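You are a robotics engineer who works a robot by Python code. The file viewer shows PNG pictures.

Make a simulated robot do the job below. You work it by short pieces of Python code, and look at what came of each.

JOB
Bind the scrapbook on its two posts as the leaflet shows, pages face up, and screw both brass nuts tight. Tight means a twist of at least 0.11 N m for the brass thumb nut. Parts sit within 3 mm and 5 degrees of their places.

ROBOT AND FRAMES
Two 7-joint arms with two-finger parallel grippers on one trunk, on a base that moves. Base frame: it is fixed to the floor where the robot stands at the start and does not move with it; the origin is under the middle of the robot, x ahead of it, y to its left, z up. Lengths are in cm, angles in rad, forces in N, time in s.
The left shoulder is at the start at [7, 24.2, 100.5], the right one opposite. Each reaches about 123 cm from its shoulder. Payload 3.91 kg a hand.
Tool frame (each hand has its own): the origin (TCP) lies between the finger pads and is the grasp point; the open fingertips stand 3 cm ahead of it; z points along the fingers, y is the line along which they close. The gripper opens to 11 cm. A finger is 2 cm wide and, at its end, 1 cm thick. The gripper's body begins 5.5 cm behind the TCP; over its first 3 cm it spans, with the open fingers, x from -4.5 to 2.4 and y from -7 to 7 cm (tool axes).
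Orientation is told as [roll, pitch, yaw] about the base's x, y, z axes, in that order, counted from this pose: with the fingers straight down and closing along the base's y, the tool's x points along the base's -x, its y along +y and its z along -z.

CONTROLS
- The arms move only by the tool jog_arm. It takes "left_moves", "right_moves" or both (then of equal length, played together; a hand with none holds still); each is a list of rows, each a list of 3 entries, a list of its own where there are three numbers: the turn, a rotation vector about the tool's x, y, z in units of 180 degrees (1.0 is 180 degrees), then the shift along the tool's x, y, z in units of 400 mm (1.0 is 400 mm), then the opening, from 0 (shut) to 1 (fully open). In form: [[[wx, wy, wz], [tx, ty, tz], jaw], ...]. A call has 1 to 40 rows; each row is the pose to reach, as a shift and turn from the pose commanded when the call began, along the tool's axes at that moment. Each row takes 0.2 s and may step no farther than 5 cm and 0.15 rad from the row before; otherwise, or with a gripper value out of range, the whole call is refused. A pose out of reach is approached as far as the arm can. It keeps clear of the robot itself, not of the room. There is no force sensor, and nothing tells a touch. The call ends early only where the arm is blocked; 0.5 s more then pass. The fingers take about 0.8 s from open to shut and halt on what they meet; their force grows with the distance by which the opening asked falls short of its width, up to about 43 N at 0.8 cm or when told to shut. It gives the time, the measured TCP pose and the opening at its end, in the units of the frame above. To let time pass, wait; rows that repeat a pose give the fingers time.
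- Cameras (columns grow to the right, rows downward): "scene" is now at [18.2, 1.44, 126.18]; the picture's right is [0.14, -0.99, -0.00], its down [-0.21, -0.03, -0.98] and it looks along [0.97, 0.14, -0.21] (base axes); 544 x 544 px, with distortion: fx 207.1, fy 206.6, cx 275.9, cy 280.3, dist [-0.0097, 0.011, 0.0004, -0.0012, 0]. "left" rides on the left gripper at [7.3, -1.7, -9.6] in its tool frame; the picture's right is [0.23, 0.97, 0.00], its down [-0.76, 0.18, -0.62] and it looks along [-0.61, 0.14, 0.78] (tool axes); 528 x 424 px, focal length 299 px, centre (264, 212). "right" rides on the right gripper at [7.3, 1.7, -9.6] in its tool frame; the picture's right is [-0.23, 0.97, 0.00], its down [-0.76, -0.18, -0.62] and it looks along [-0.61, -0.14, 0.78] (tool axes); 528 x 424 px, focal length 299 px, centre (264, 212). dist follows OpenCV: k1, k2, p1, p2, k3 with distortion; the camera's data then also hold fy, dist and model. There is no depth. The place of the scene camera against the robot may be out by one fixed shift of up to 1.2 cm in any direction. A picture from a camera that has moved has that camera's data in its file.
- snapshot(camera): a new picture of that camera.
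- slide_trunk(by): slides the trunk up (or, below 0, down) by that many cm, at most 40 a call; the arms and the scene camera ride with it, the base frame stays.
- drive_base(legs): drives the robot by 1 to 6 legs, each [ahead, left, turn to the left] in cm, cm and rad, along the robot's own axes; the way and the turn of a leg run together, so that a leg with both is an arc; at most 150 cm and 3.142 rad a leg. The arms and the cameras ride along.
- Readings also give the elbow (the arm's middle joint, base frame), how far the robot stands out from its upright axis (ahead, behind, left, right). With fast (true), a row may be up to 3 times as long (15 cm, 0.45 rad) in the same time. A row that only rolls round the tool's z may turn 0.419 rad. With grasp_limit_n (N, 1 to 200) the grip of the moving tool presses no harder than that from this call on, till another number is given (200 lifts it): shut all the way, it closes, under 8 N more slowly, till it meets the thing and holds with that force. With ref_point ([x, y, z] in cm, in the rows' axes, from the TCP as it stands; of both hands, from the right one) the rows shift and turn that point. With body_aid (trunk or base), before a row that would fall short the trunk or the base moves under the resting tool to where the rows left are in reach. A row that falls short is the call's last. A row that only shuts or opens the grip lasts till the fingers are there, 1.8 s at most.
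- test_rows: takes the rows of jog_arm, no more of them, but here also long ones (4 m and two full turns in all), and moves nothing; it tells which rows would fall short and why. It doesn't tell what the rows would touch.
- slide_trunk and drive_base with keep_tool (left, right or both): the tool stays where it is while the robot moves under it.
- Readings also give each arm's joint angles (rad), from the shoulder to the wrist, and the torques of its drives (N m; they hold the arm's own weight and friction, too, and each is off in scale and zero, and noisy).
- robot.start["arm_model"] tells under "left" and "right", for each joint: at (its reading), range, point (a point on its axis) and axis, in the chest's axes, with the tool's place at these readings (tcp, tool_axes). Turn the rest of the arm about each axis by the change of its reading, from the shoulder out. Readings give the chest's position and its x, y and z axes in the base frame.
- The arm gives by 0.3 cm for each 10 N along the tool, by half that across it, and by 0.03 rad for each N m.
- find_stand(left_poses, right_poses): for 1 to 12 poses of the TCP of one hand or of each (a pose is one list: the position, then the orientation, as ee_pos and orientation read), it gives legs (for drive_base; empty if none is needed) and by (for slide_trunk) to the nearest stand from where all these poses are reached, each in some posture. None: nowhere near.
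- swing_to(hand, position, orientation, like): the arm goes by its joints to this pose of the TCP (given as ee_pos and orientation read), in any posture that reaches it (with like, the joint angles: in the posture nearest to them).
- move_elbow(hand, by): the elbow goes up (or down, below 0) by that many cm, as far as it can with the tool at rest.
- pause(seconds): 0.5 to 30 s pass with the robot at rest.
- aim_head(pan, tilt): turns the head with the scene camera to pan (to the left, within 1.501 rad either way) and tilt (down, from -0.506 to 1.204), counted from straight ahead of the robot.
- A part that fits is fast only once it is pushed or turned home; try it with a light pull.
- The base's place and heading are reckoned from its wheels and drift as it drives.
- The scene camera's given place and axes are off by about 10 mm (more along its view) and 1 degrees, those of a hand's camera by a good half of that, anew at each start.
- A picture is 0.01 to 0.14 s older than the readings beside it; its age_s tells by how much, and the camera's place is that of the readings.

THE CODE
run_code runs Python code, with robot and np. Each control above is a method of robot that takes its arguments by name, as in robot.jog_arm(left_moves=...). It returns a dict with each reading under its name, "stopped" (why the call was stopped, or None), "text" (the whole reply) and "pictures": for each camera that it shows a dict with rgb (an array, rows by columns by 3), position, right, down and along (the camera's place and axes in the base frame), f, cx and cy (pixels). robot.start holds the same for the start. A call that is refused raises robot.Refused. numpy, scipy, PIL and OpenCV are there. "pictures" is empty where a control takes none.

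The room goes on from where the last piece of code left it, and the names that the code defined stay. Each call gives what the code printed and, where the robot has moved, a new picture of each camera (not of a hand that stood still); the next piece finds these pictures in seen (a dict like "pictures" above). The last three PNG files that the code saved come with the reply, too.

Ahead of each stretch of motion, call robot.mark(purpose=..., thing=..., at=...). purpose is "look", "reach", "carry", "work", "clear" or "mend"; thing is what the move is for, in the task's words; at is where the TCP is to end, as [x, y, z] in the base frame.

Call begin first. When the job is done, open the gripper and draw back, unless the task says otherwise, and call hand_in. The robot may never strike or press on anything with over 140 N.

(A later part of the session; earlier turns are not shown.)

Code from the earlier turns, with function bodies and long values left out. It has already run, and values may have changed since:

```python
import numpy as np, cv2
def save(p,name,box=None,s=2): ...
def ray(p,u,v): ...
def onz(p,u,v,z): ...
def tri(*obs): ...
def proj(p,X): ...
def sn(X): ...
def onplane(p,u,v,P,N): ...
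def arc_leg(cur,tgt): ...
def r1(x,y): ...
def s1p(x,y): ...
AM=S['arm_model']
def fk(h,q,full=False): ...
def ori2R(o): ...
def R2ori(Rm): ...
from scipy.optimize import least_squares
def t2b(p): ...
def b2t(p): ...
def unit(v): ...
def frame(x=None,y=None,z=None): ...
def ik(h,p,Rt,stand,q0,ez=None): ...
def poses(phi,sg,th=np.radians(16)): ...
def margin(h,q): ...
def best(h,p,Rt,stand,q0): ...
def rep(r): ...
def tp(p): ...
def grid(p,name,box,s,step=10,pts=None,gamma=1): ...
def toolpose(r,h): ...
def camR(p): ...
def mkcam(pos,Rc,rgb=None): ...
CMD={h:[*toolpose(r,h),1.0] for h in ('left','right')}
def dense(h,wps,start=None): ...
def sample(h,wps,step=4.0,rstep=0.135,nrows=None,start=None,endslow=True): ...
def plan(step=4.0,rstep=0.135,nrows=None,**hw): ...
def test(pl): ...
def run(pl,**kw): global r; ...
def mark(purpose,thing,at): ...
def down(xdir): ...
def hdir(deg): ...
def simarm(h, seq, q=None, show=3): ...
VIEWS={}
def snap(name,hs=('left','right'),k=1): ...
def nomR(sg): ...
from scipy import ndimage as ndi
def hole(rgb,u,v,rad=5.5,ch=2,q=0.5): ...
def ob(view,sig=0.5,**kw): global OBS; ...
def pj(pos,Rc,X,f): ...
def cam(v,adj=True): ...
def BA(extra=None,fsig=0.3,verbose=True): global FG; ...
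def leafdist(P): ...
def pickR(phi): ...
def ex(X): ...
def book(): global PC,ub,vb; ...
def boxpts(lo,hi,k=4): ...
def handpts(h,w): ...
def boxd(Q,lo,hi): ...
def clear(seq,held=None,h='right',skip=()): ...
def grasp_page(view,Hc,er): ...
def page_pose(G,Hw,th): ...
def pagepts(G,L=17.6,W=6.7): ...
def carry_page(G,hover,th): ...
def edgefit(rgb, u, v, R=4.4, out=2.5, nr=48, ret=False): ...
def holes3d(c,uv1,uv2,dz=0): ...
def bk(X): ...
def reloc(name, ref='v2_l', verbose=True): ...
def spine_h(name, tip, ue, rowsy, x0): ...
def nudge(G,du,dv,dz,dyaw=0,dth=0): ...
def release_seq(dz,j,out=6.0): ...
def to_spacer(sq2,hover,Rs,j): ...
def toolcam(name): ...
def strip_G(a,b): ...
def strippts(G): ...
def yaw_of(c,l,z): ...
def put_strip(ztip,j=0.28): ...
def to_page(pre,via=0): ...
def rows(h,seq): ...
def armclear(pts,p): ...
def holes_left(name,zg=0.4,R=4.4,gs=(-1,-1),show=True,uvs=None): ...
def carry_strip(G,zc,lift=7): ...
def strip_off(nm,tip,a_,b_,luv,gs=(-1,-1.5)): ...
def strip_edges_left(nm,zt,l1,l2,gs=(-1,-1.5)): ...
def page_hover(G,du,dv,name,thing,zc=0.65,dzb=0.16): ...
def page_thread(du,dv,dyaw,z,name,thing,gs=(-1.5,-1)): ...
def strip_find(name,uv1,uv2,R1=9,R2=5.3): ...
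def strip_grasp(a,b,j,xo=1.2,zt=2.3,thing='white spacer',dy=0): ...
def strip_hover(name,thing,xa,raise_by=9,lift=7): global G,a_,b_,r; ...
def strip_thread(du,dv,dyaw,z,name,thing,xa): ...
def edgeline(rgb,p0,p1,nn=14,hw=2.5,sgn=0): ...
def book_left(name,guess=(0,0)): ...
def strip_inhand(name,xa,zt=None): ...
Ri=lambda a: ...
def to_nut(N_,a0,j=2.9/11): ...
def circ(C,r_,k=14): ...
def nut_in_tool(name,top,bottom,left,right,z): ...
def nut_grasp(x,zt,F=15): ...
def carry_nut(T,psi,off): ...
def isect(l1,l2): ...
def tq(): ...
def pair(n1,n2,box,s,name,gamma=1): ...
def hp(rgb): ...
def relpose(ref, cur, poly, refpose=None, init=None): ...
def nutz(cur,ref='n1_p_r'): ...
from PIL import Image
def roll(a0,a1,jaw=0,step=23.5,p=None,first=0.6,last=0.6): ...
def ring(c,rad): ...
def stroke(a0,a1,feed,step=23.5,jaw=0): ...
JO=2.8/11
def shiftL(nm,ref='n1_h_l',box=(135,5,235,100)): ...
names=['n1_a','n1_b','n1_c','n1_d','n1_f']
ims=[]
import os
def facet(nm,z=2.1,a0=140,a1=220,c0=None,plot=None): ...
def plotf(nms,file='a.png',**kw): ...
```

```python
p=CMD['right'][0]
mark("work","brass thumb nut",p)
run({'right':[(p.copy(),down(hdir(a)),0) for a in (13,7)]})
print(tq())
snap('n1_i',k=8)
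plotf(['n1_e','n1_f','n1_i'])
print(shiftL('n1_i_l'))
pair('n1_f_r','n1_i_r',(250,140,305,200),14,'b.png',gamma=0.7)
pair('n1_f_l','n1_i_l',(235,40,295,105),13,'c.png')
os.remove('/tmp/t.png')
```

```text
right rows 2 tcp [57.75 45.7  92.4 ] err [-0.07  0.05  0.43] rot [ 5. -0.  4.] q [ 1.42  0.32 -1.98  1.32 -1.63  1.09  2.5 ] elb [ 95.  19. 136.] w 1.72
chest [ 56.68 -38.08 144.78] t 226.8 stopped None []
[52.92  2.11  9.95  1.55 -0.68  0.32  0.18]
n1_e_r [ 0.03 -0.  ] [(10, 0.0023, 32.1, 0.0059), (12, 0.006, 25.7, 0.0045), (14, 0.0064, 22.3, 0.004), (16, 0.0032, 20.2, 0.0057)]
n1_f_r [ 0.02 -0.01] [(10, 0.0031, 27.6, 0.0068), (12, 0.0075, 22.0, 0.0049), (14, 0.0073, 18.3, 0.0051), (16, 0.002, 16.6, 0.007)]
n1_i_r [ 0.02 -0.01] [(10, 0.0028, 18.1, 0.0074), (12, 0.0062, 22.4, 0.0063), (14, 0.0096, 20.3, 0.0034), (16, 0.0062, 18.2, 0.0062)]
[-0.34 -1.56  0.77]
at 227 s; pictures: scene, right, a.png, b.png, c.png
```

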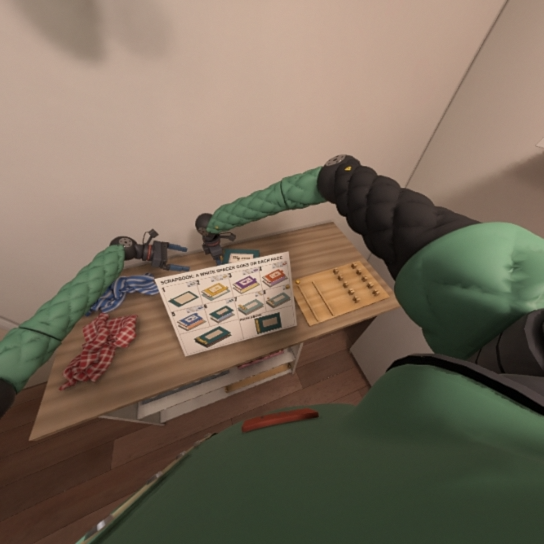

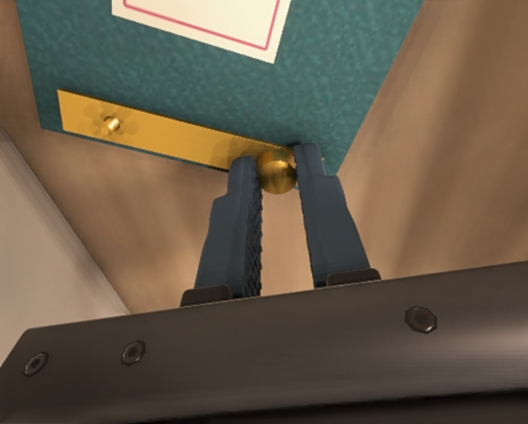

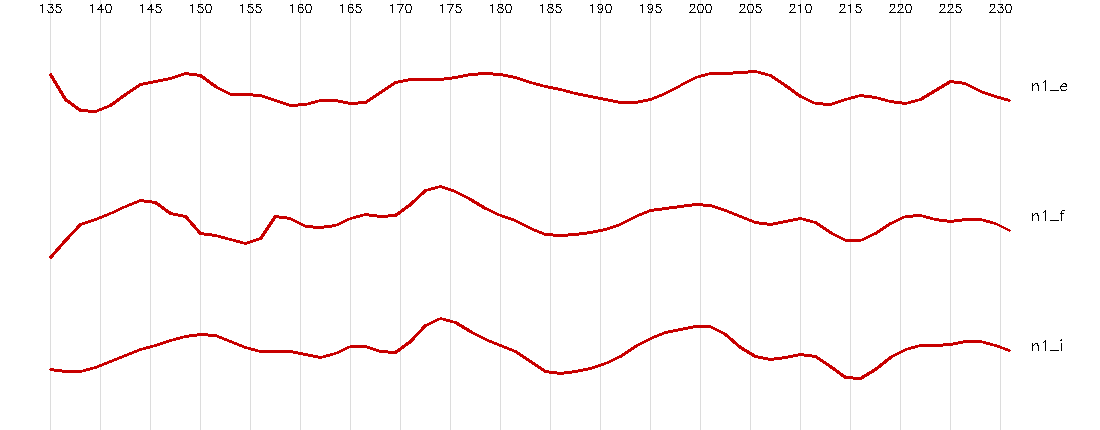

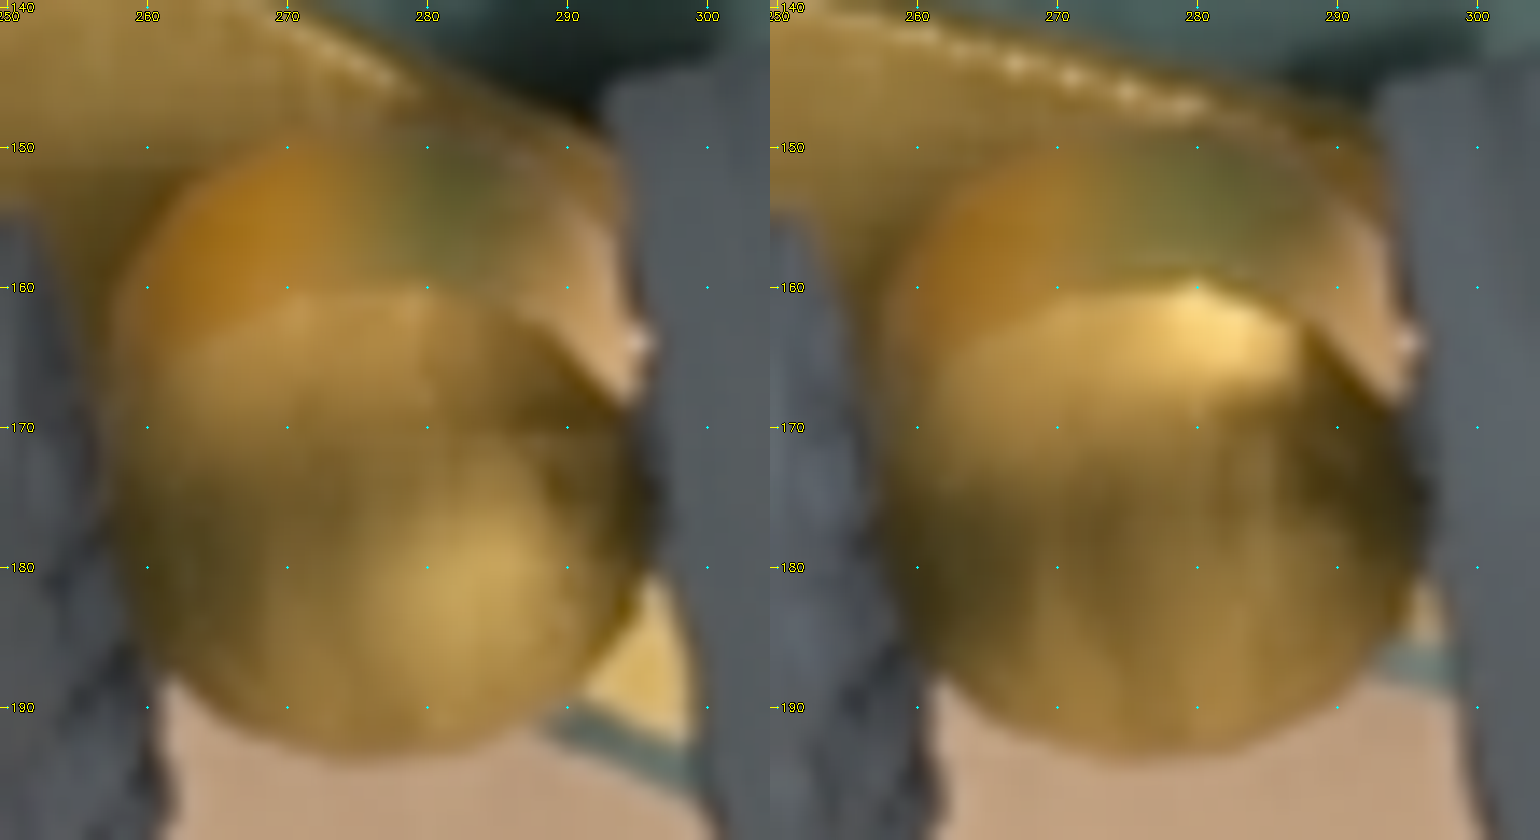

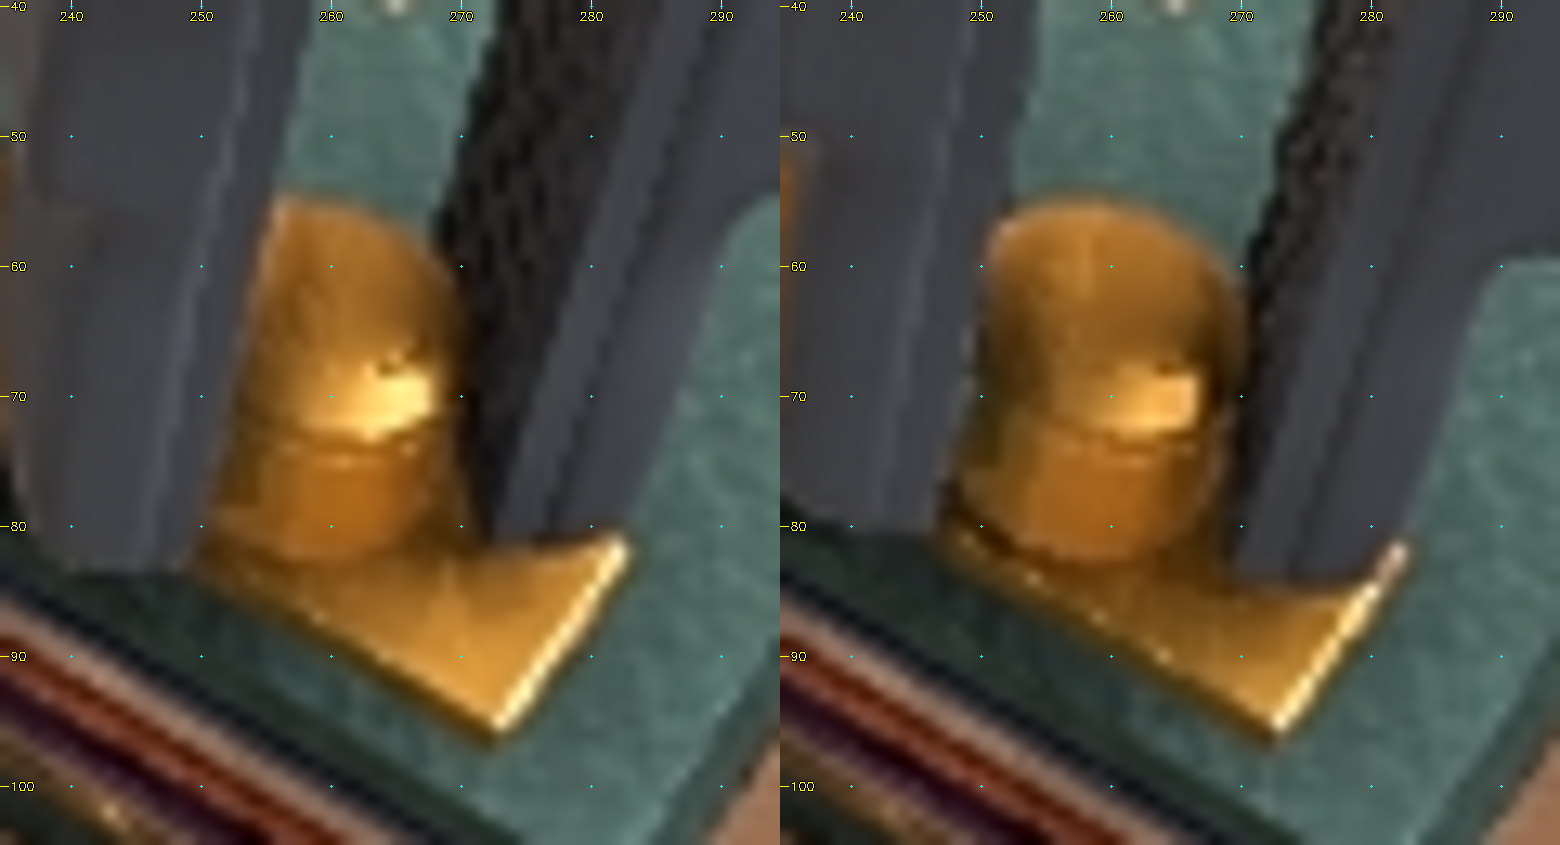

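```python
p=CMD['right'][0].copy();p2=p.copy();p2[2]=92.32
sq=[(p,down(hdir(-7)),0),(p2,down(hdir(-15)),0),(p2,down(hdir(-15)),JO)]+roll(-15,315,JO,p=p2)
mark("work","brass thumb nut",p2)
run({'right':sq})
print(tq())
snap('n1_j',k=6);snap('tmp',k=1)
nutz('n1_c_r');nutz('n1_j_r')
def stripL(names,file,box=(245,48,277,98),s=10):
    ims=[]
    for nm in names:
        d=shiftL(nm+'_l');print(nm,d)
        M=np.float32([[1,0,-d[0]],[0,1,-d[1]]]);im=cv2.warpAffine(VIEWS[nm+'_l']['rgb'],M,(528,424),flags=cv2.INTER_CUBIC)
        grid(im,'/tmp/t.png',box,s,step=5,gamma=0.8);ims.append(np.array(Image.open('/tmp/t.png')))
    os.remove('/tmp/t.png');Image.fromarray(np.hstack(ims)).save(file)
stripL(['n1_c','n1_j'],'a.png',s=16)
pair('n1_c_r','n1_j_r',(250,140,305,200),14,'b.png');os.remove('/tmp/t.png')
```

```text
right rows 18 tcp [57.78 45.49 92.37] err [-0.04 -0.16  0.05] rot [ 1. -3.  5.] q [ 1.44  0.31 -2.    1.33 -1.6   1.07 -2.87] elb [ 94.  19. 136.] w 2.8
chest [ 56.74 -37.95 144.6 ] t 231.0 stopped None []
[58.32  0.68 13.26  2.54 -0.41  0.03  0.46]
n1_c_r tip-point moved [ 0.06  0.09 -0.64] cmd moved [ 0.13  0.03 -0.67] rot corr [ 1.5  0.6 -0.7] res 0.15
n1_j_r tip-point moved [ 0.08  0.02 -0.83] cmd moved [ 0.13  0.03 -0.8 ] rot corr [-0.6 -1.2  6.5] res 0.15
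n1_c [ 0.39 -2.54  0.01]
n1_j [-0.01 -2.32  0.46]
at 231 s; pictures: scene, right, a.png, b.png
```

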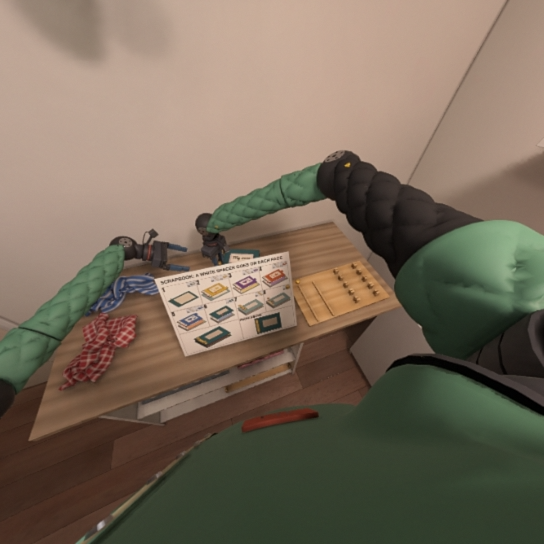

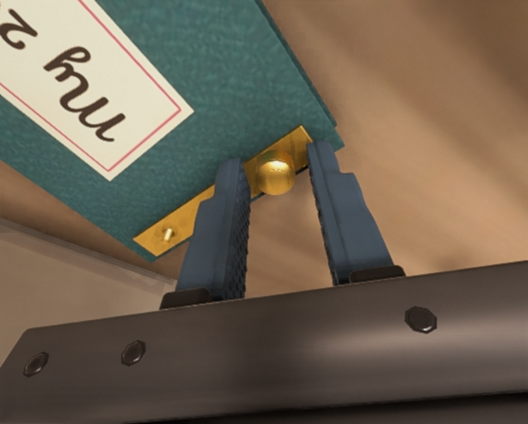

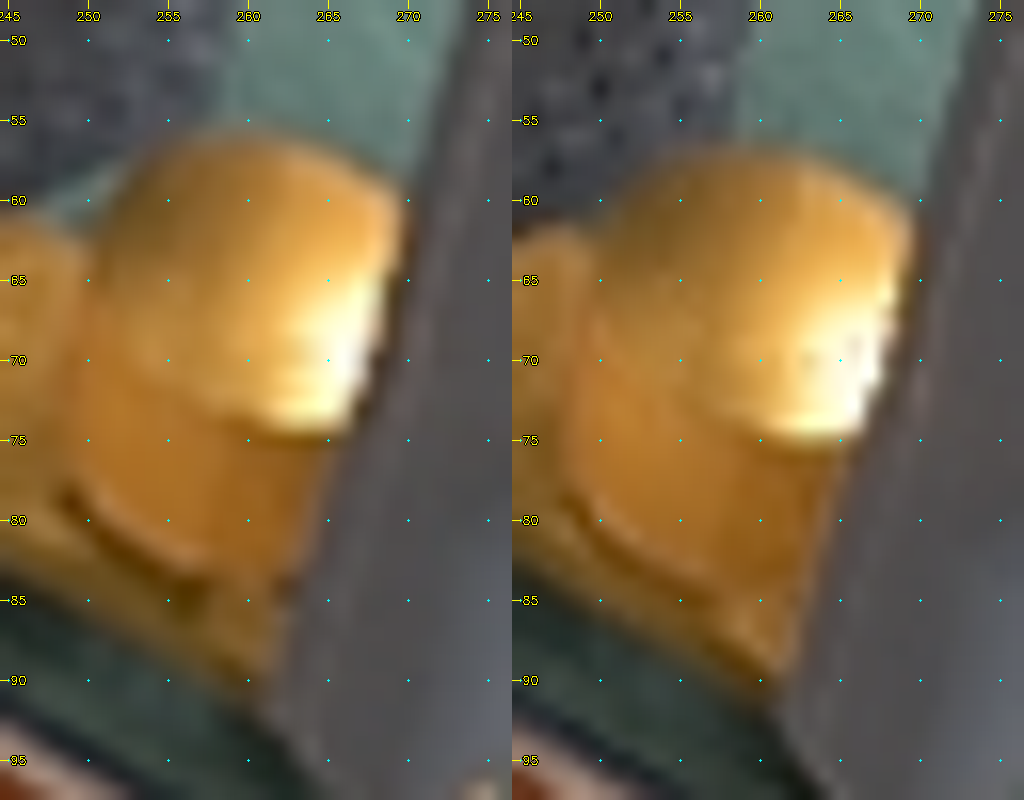

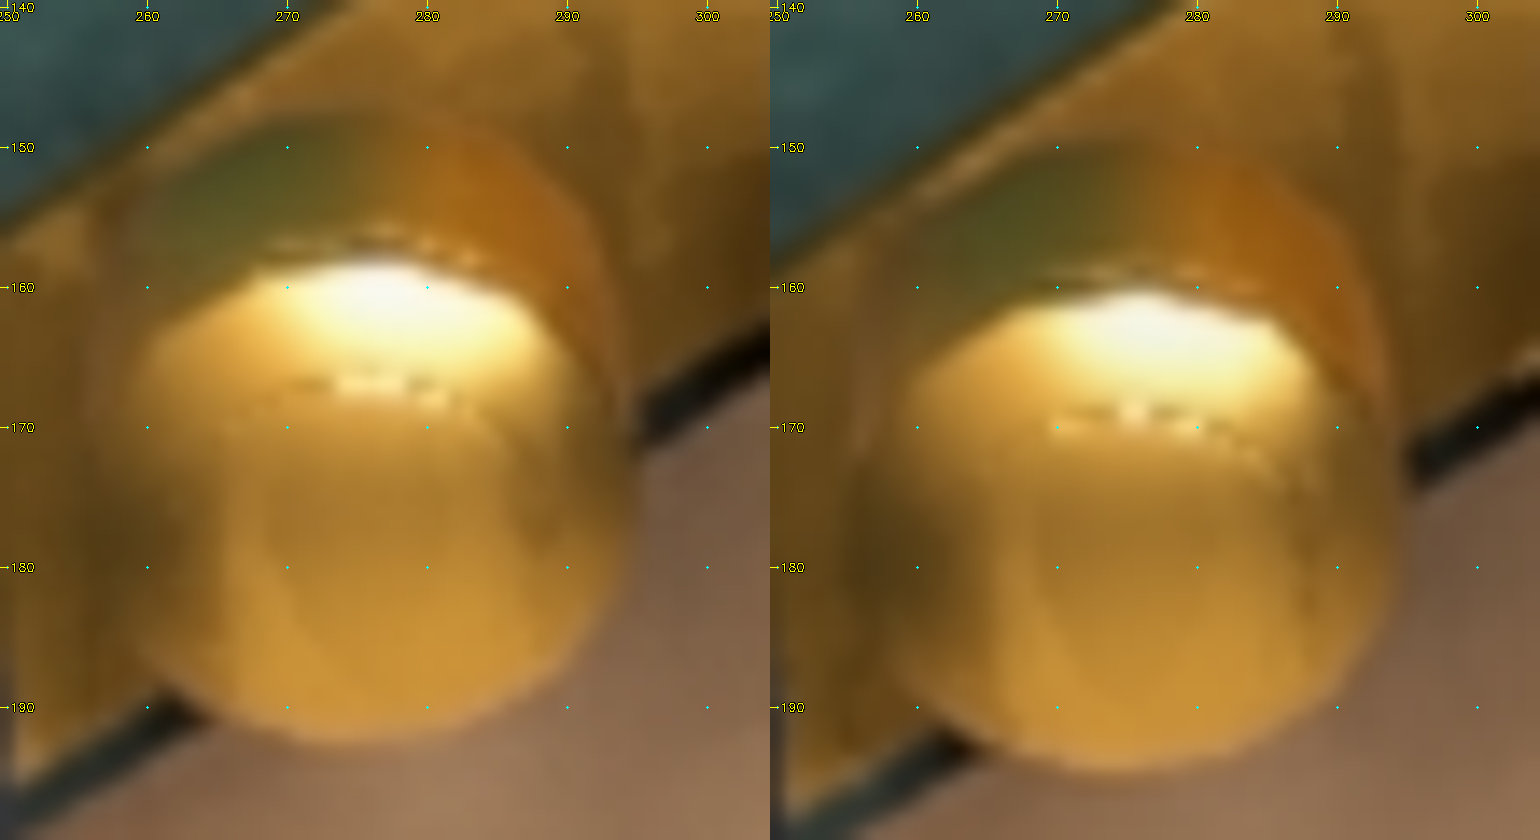

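```python
p=CMD['right'][0]
sq=[(p.copy(),CMD['right'][1],0)]+stroke(315,-15,0.2)
mark("work","brass thumb nut",sq[-1][0])
run({'right':sq},grasp_limit_n=9)
print(tq())
snap('n1_k',k=6)
stripL(['n1_b','n1_d','n1_i','n1_j','n1_k'],'a.png')
plotf(['n1_j','n1_k'],'b.png')
pair('n1_b_l','n1_k_l',(130,0,330,140),4,'c.png');os.remove('/tmp/t.png')
```

```text
right rows 17 tcp [57.84 45.75 92.37] err [0.02 0.1  0.25] rot [-1. -6. -2.] q [ 1.42  0.32 -1.98  1.33 -1.62  1.1   2.89] elb [ 95.  19. 135.] w 1.7
chest [ 56.72 -38.01 144.59] t 235.7 stopped None []
[56.29  0.73 11.68  3.45 -0.44  0.33  0.27]
n1_b [ 0.08 -2.58  0.14]
n1_d [-0.01 -1.45  0.39]
n1_i [-0.34 -1.56  0.77]
n1_j [-0.01 -2.32  0.46]
n1_k [ 0.01 -2.08  0.36]
n1_j_r [ 0.04 -0.11] [(10, 0.0123, 7.2, 0.0145), (12, 0.0132, 9.8, 0.0142), (14, 0.0107, 14.7, 0.0151), (16, 0.0138, 16.3, 0.0137)]
n1_k_r [-0.04  0.  ] [(10, 0.0012, 3.7, 0.0071), (12, 0.0041, 13.2, 0.0066), (14, 0.0075, 13.3, 0.0049), (16, 0.0067, 12.7, 0.0054)]
at 236 s; pictures: scene, right, a.png, b.png, c.png
```

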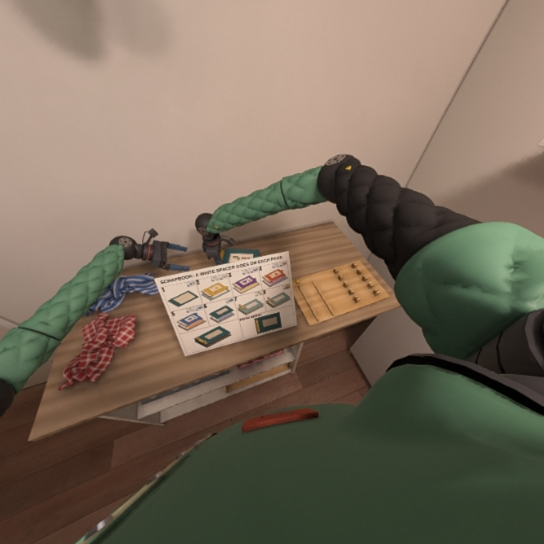

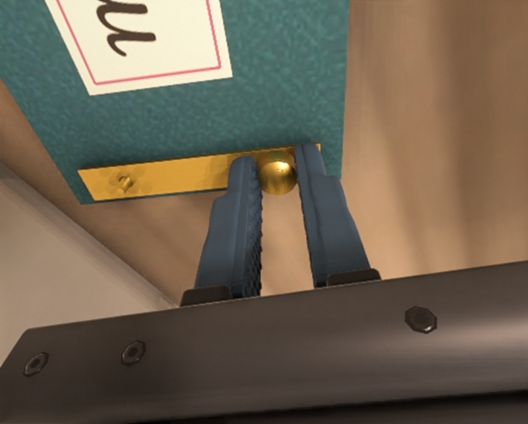

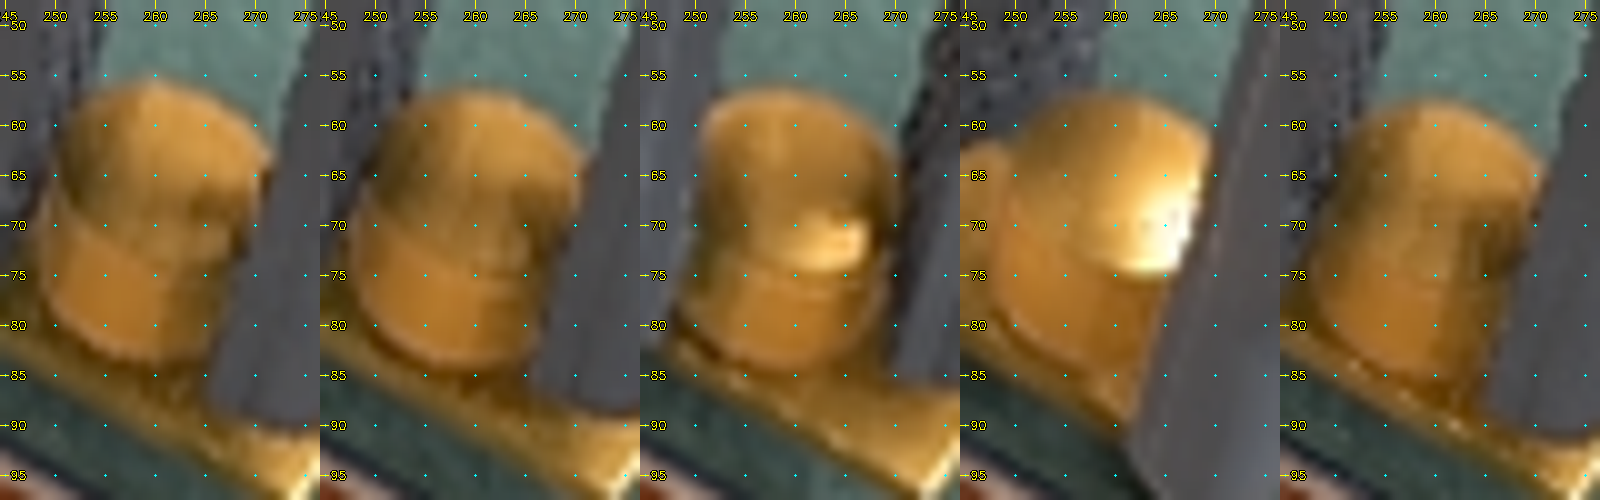

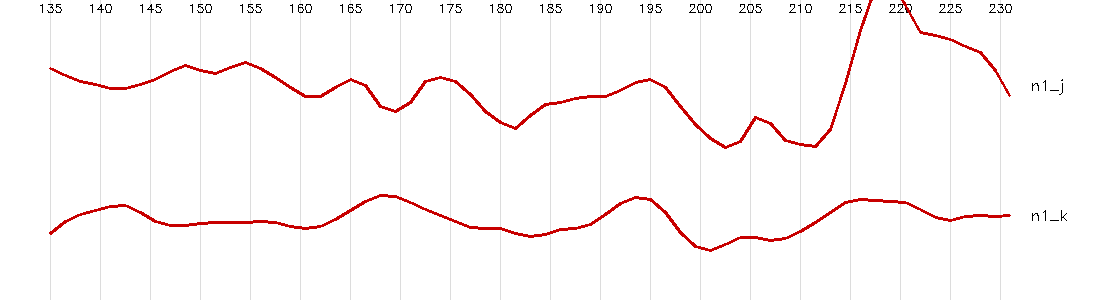

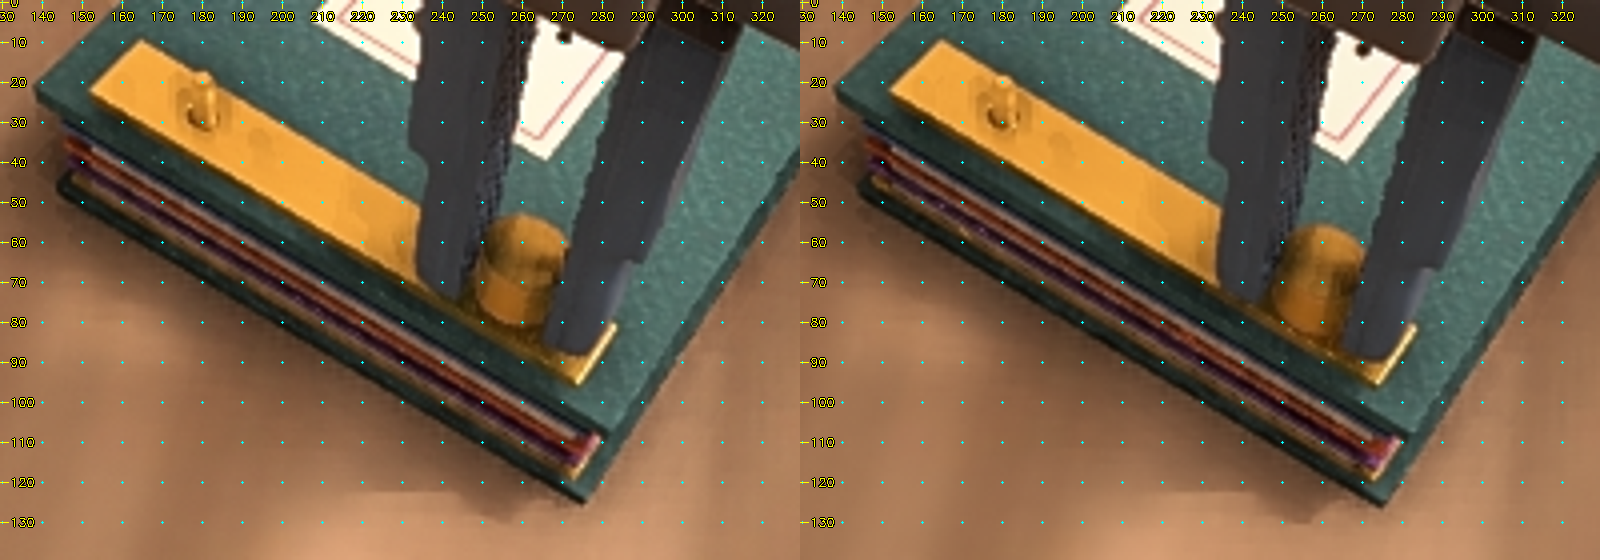

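```python
def regrip(a_from,a_to,z):
    p=CMD['right'][0].copy();p2=p.copy();p2[2]=z
    back=roll(a_from+8,a_to,JO,p=p2,first=0.8)
    return [(p,CMD['right'][1],JO),(p2,down(hdir(a_from+8)),JO)]+back+[(p2,back[-1][1],0)]
def stroke_from(p,a0,a1,feed,step=23.5):
    p=p-[0,0,feed]
    return [(p.copy(),down(hdir(a0-8)),0)]+roll(a0-8,a1,0,step,p,first=0.8)
sq=regrip(-15,315,92.27);sq+=stroke_from(sq[-1][0],315,-15,0.22)
print(len(sq))
mark("work","brass thumb nut",sq[-1][0])
run({'right':sq},grasp_limit_n=9)
print(tq())
snap('n1_l',k=6)
stripL(['n1_b','n1_k','n1_l'],'a.png',s=14)
plotf(['n1_k','n1_l'],'b.png')
pair('n1_k_l','n1_l_l',(130,0,330,140),4,'c.png');os.remove('/tmp/t.png')
```

```text
34
right rows 34 tcp [57.81 45.63 92.09] err [-0.01 -0.02  0.04] rot [ 1. -9. -2.] q [ 1.41  0.32 -1.97  1.32 -1.63  1.1   2.89] elb [ 95.  19. 135.] w 1.74
chest [ 56.89 -38.01 144.61] t 244.3 stopped None []
[55.98 -1.39 13.11  3.4  -0.26 -0.28  0.24]
n1_b [ 0.08 -2.58  0.14]
n1_k [ 0.01 -2.08  0.36]
n1_l [-0.   -2.23  0.5 ]
n1_k_r [-0.04  0.  ] [(10, 0.0012, 3.7, 0.0071), (12, 0.0041, 13.2, 0.0066), (14, 0.0075, 13.3, 0.0049), (16, 0.0067, 12.7, 0.0054)]
n1_l_r [-0.05 -0.01] [(10, 0.0036, 13.0, 0.0047), (12, 0.0048, 7.9, 0.0042), (14, 0.0049, 5.4, 0.0041), (16, 0.0016, 7.1, 0.0052)]
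at 244 s; pictures: scene, a.png, b.png, c.png
```

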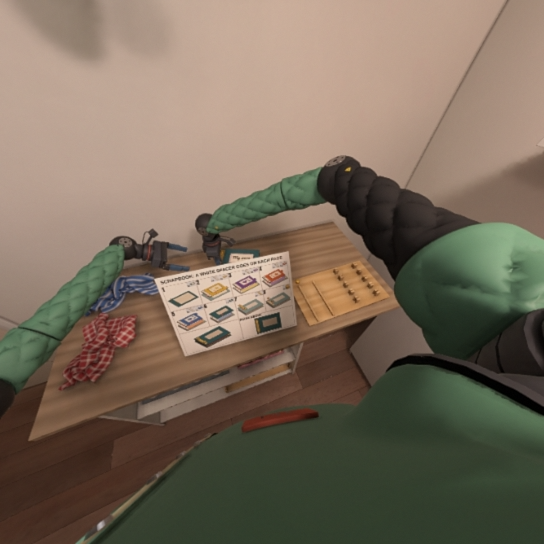

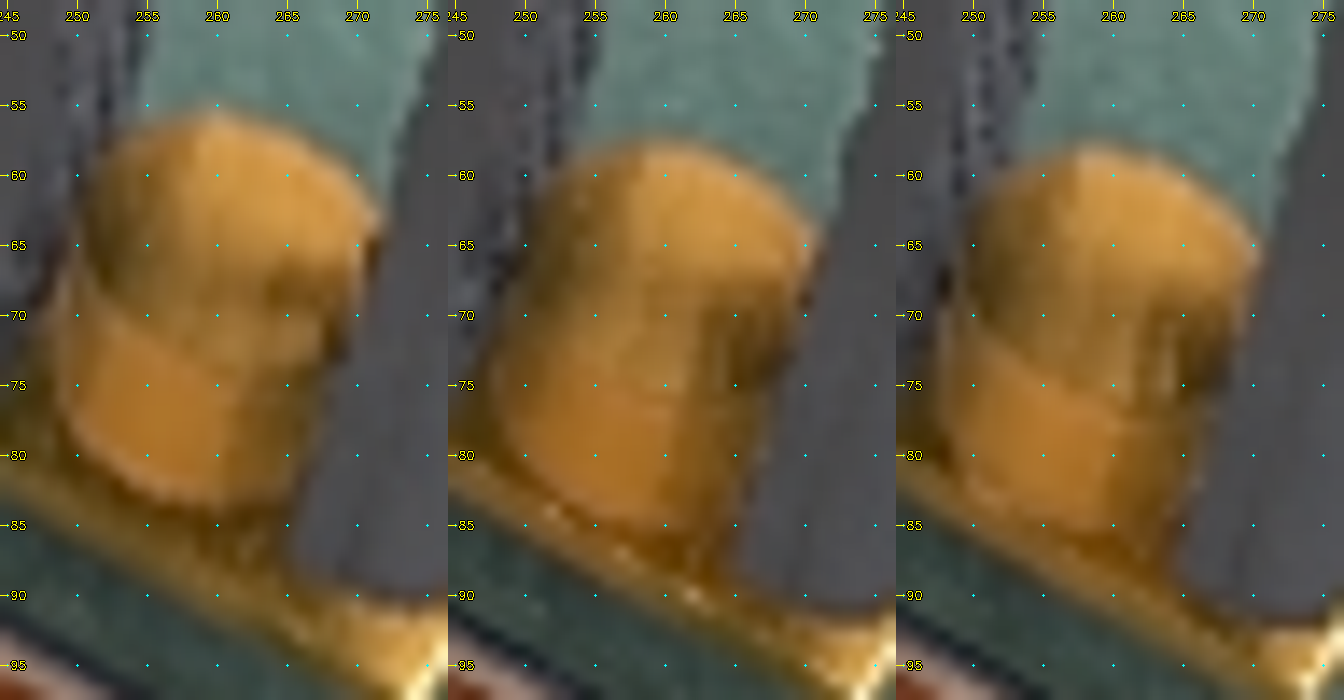

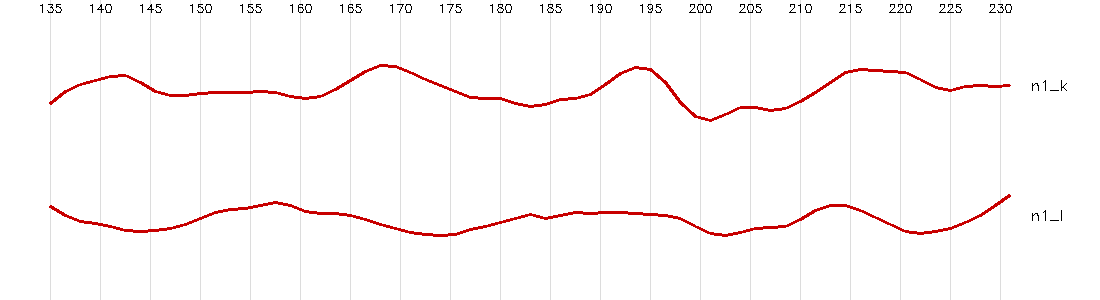

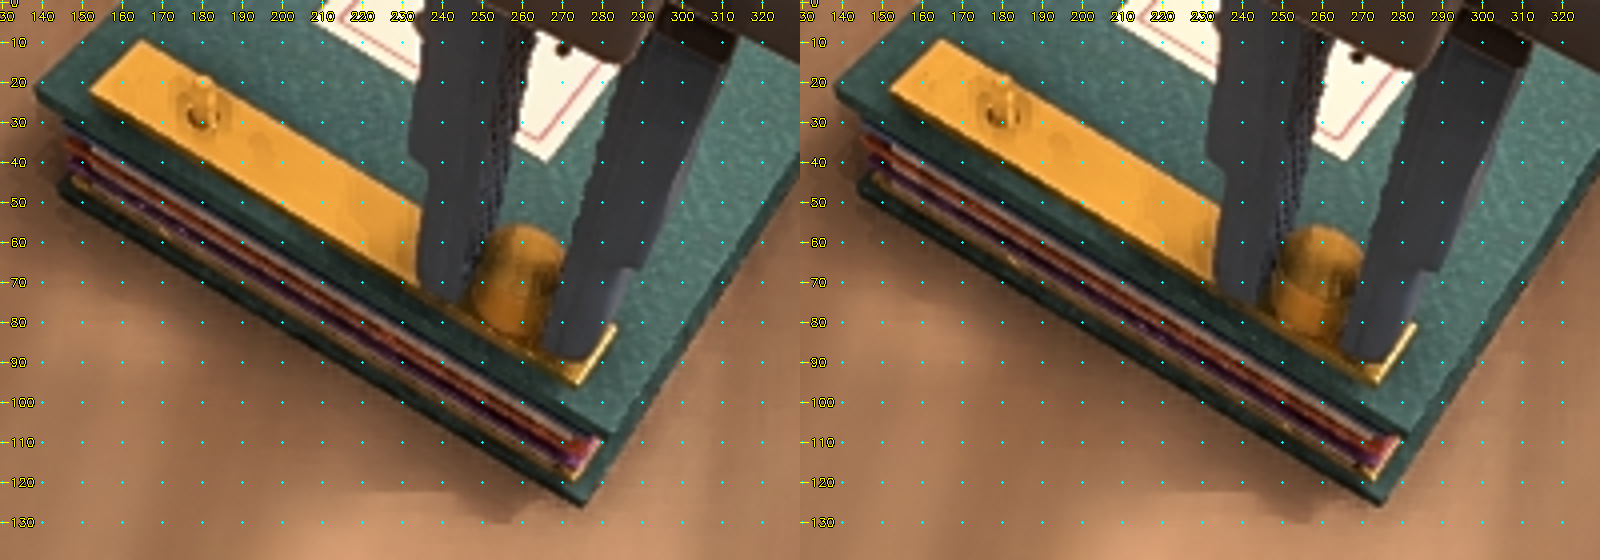

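```python
def topedge(nm,us=np.arange(256,266.1,0.5),v0=50,v1=65,sh=shiftL):
    d=sh(nm+'_l');im=VIEWS[nm+'_l']['rgb'].astype(float);s_=im[...,0]-im[...,2];vs=np.arange(v0,v1,0.05);o=[]
    for u in us:
        pr=ndi.map_coordinates(s_,[vs+d[1],np.full(len(vs),u+d[0])],order=3);g=np.gradient(ndi.gaussian_filter1d(pr,6));g=np.clip(g-0.3*g.max(),0,None);o.append((g*vs).sum()/g.sum())
    return np.mean(o)
for nm in ['n1_a','n1_b','n1_c','n1_d','n1_i','n1_j','n1_k','n1_l']: print(nm,round(topedge(nm),2))
print(AM['right']['range'])
pair('n1_k_r','n1_l_r',(240,130,325,200),9,'b.png',gamma=0.7);os.remove('/tmp/t.png')
```

```text
n1_a 54.29
n1_b 56.37
n1_c 56.61
n1_d 57.18
n1_i 57.24
n1_j 57.56
n1_k 58.35
n1_l 58.99
[[-1.15192, 2.96706], [-0.40143, 2.56563], [-2.56563, 2.56563], [0.03491, 2.51327], [-2.86234, 2.86234], [-2.00713, 2.00713], [-3.00197, 3.00197]]
at 244 s; pictures: b.png
```

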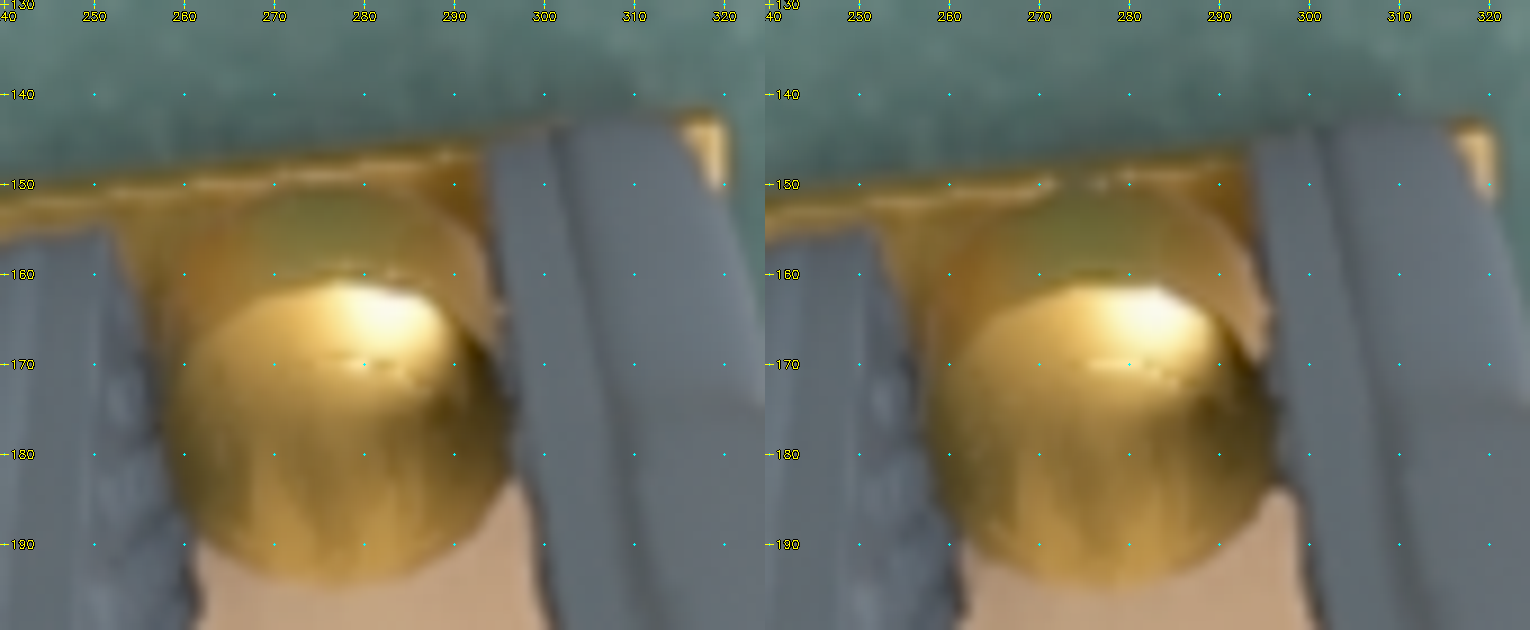

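```python
sq=regrip(-15,315,92.25);sq+=stroke_from(sq[-1][0],315,195,0.22,step=20)
mark("work","brass thumb nut",sq[-1][0])
run({'right':sq},grasp_limit_n=9)
print(tq())
snap('n1_m',k=6)
print(round(topedge('n1_m'),2))
stripL(['n1_a','n1_l','n1_m'],'a.png',s=14)
plotf(['n1_l','n1_m'],'b.png')
pair('n1_l_l','n1_m_l',(130,0,330,140),4,'c.png');os.remove('/tmp/t.png')
```

```text
right rows 26 tcp [57.77 45.65 92.27] err [-0.05  0.    0.24] rot [ 3. -7. -1.] q [ 1.44  0.31 -2.    1.33 -1.6   1.08 -0.77] elb [ 94.  19. 136.] w 1.74
chest [ 56.75 -38.11 144.42] t 252.0 stopped None []
[55.75  0.69  9.68  3.37 -0.46  0.21  0.29]
59.22
n1_a [ 0.01 -1.67  0.01]
n1_l [-0.   -2.23  0.5 ]
n1_m [-0.15 -2.06  0.72]
n1_l_r [-0.05 -0.01] [(10, 0.0036, 13.0, 0.0047), (12, 0.0048, 7.9, 0.0042), (14, 0.0049, 5.4, 0.0041), (16, 0.0016, 7.1, 0.0052)]
n1_m_r [-0.04  0.03] [(10, 0.019, 26.3, 0.025), (12, 0.0104, 16.4, 0.0273), (14, 0.0126, 7.2, 0.0268), (16, 0.0104, 1.1, 0.0273)]
at 252 s; pictures: scene, right, a.png, b.png, c.png
```

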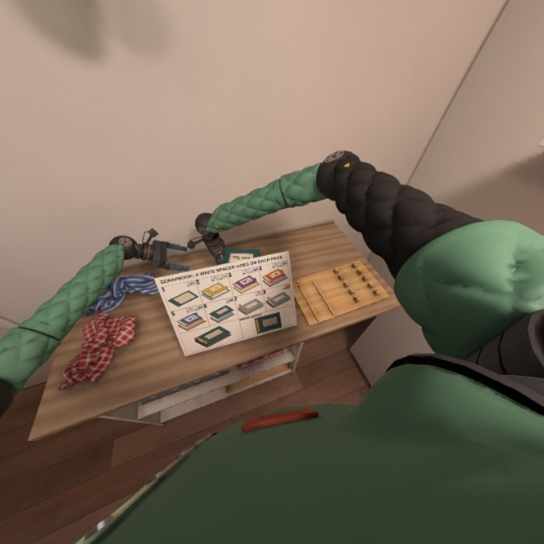

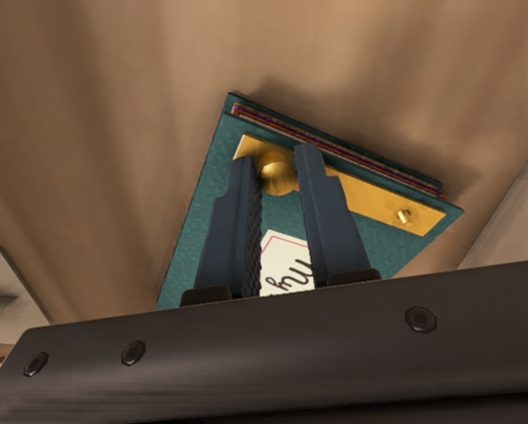

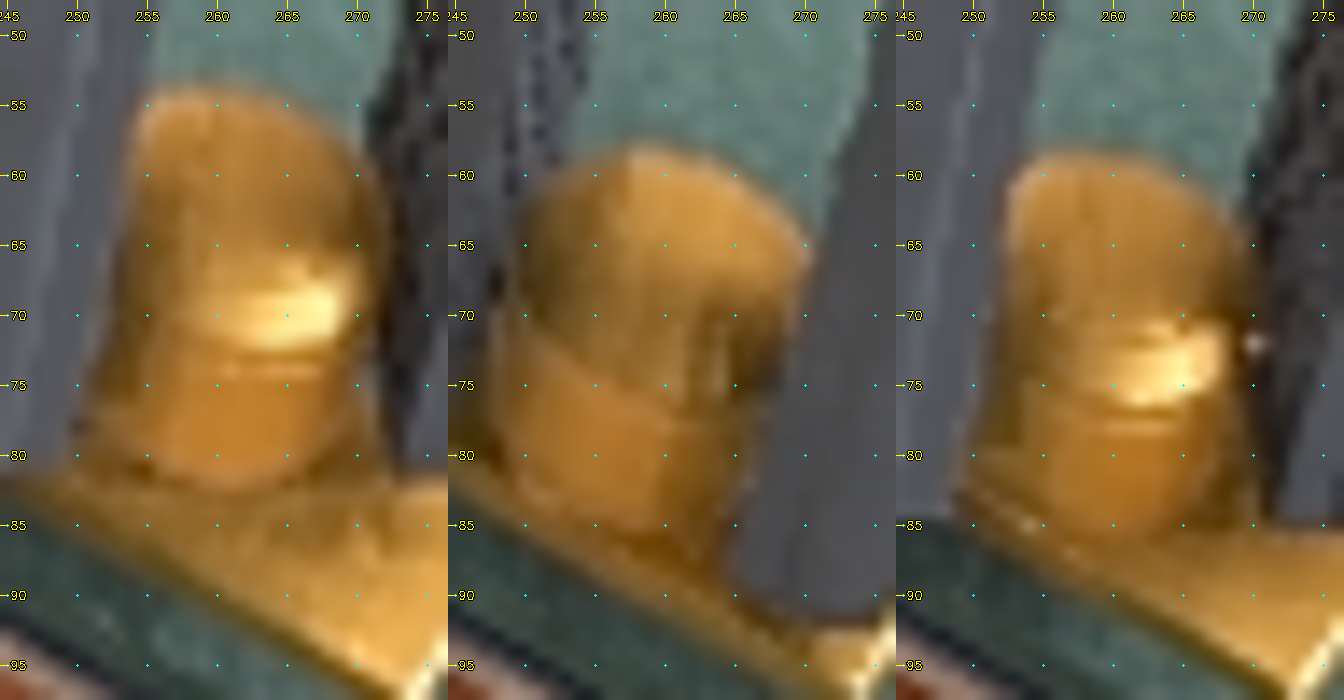

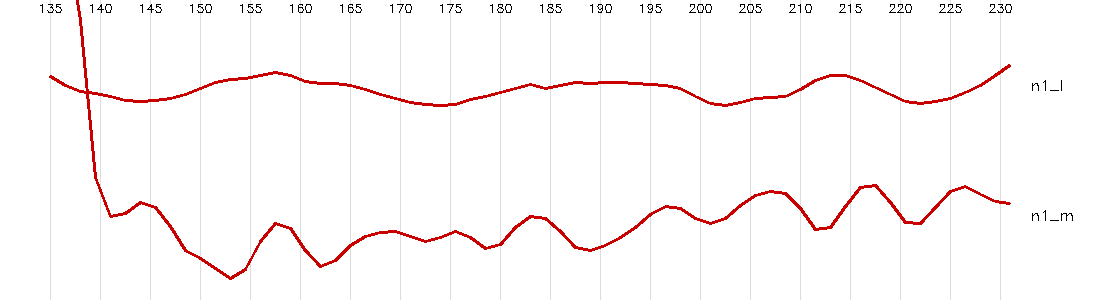

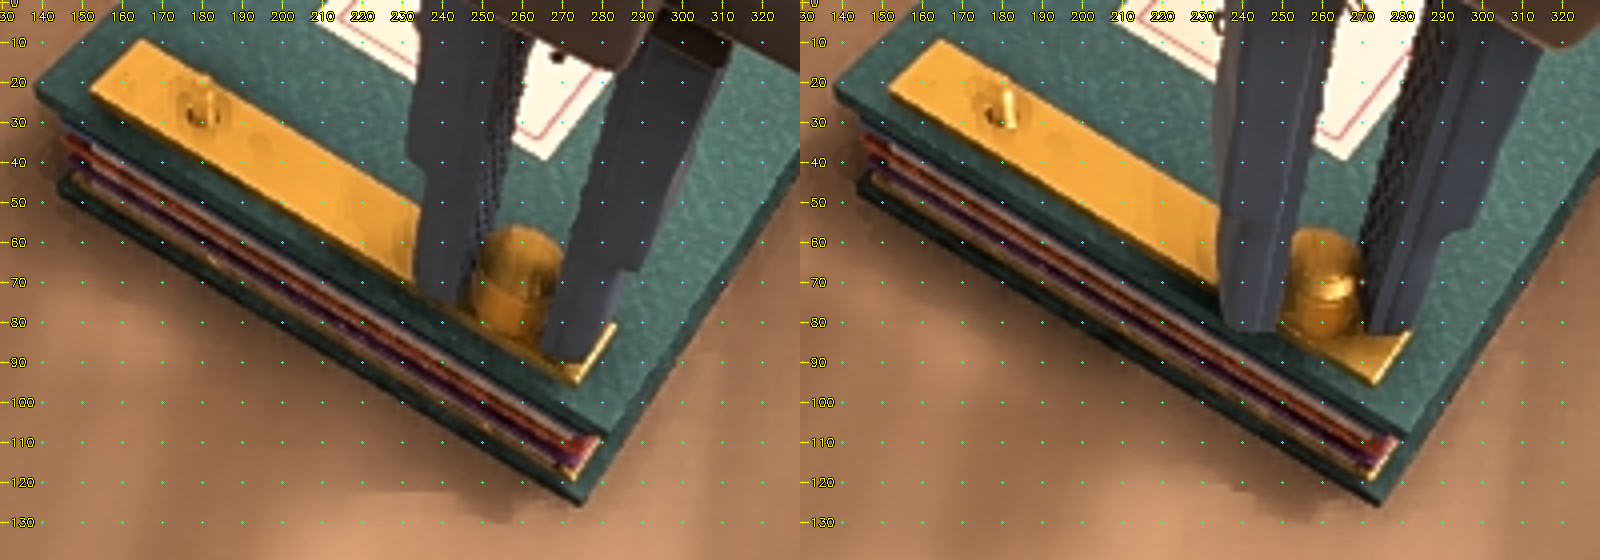

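```python
p=CMD['right'][0].copy()
sq=[(p,CMD['right'][1],0)]+stroke_from(p,195,156,0.12,step=14)
mark("work","brass thumb nut",sq[-1][0])
run({'right':sq},grasp_limit_n=16)
print(tq())
snap('n1_n',k=8)
print(round(topedge('n1_n'),2),shiftL('n1_n_l'))
plotf(['n1_l','n1_n'],'a.png',a0=143)
pair('n1_m_r','n1_n_r',(250,140,305,200),14,'b.png',gamma=0.7)
pair('n1_m_l','n1_n_l',(130,0,330,140),4,'c.png');os.remove('/tmp/t.png')
```

```text
right rows 5 tcp [57.79 45.69 92.24] err [-0.03  0.04  0.33] rot [3. 2. 1.] q [ 1.43  0.31 -2.    1.32 -1.6   1.07 -0.1 ] elb [ 94.  19. 136.] w 1.75
chest [ 56.72 -38.04 144.63] t 253.9 stopped None []
[53.5  -0.01  9.78  1.32 -0.49 -0.06  0.28]
59.48 [-0.16 -1.86  0.69]
n1_l_r [-0.05 -0.01] [(10, 0.0041, 12.4, 0.0048), (12, 0.0044, 7.8, 0.0046), (14, 0.0056, 5.8, 0.0041), (16, 0.0023, 7.1, 0.0053)]
n1_n_r [-0.04 -0.01] [(10, 0.0083, 26.8, 0.0067), (12, 0.0043, 24.9, 0.008), (14, 0.0034, 21.3, 0.0083), (16, 0.0032, 19.3, 0.0083)]
at 254 s; pictures: scene, right, a.png, b.png, c.png
```

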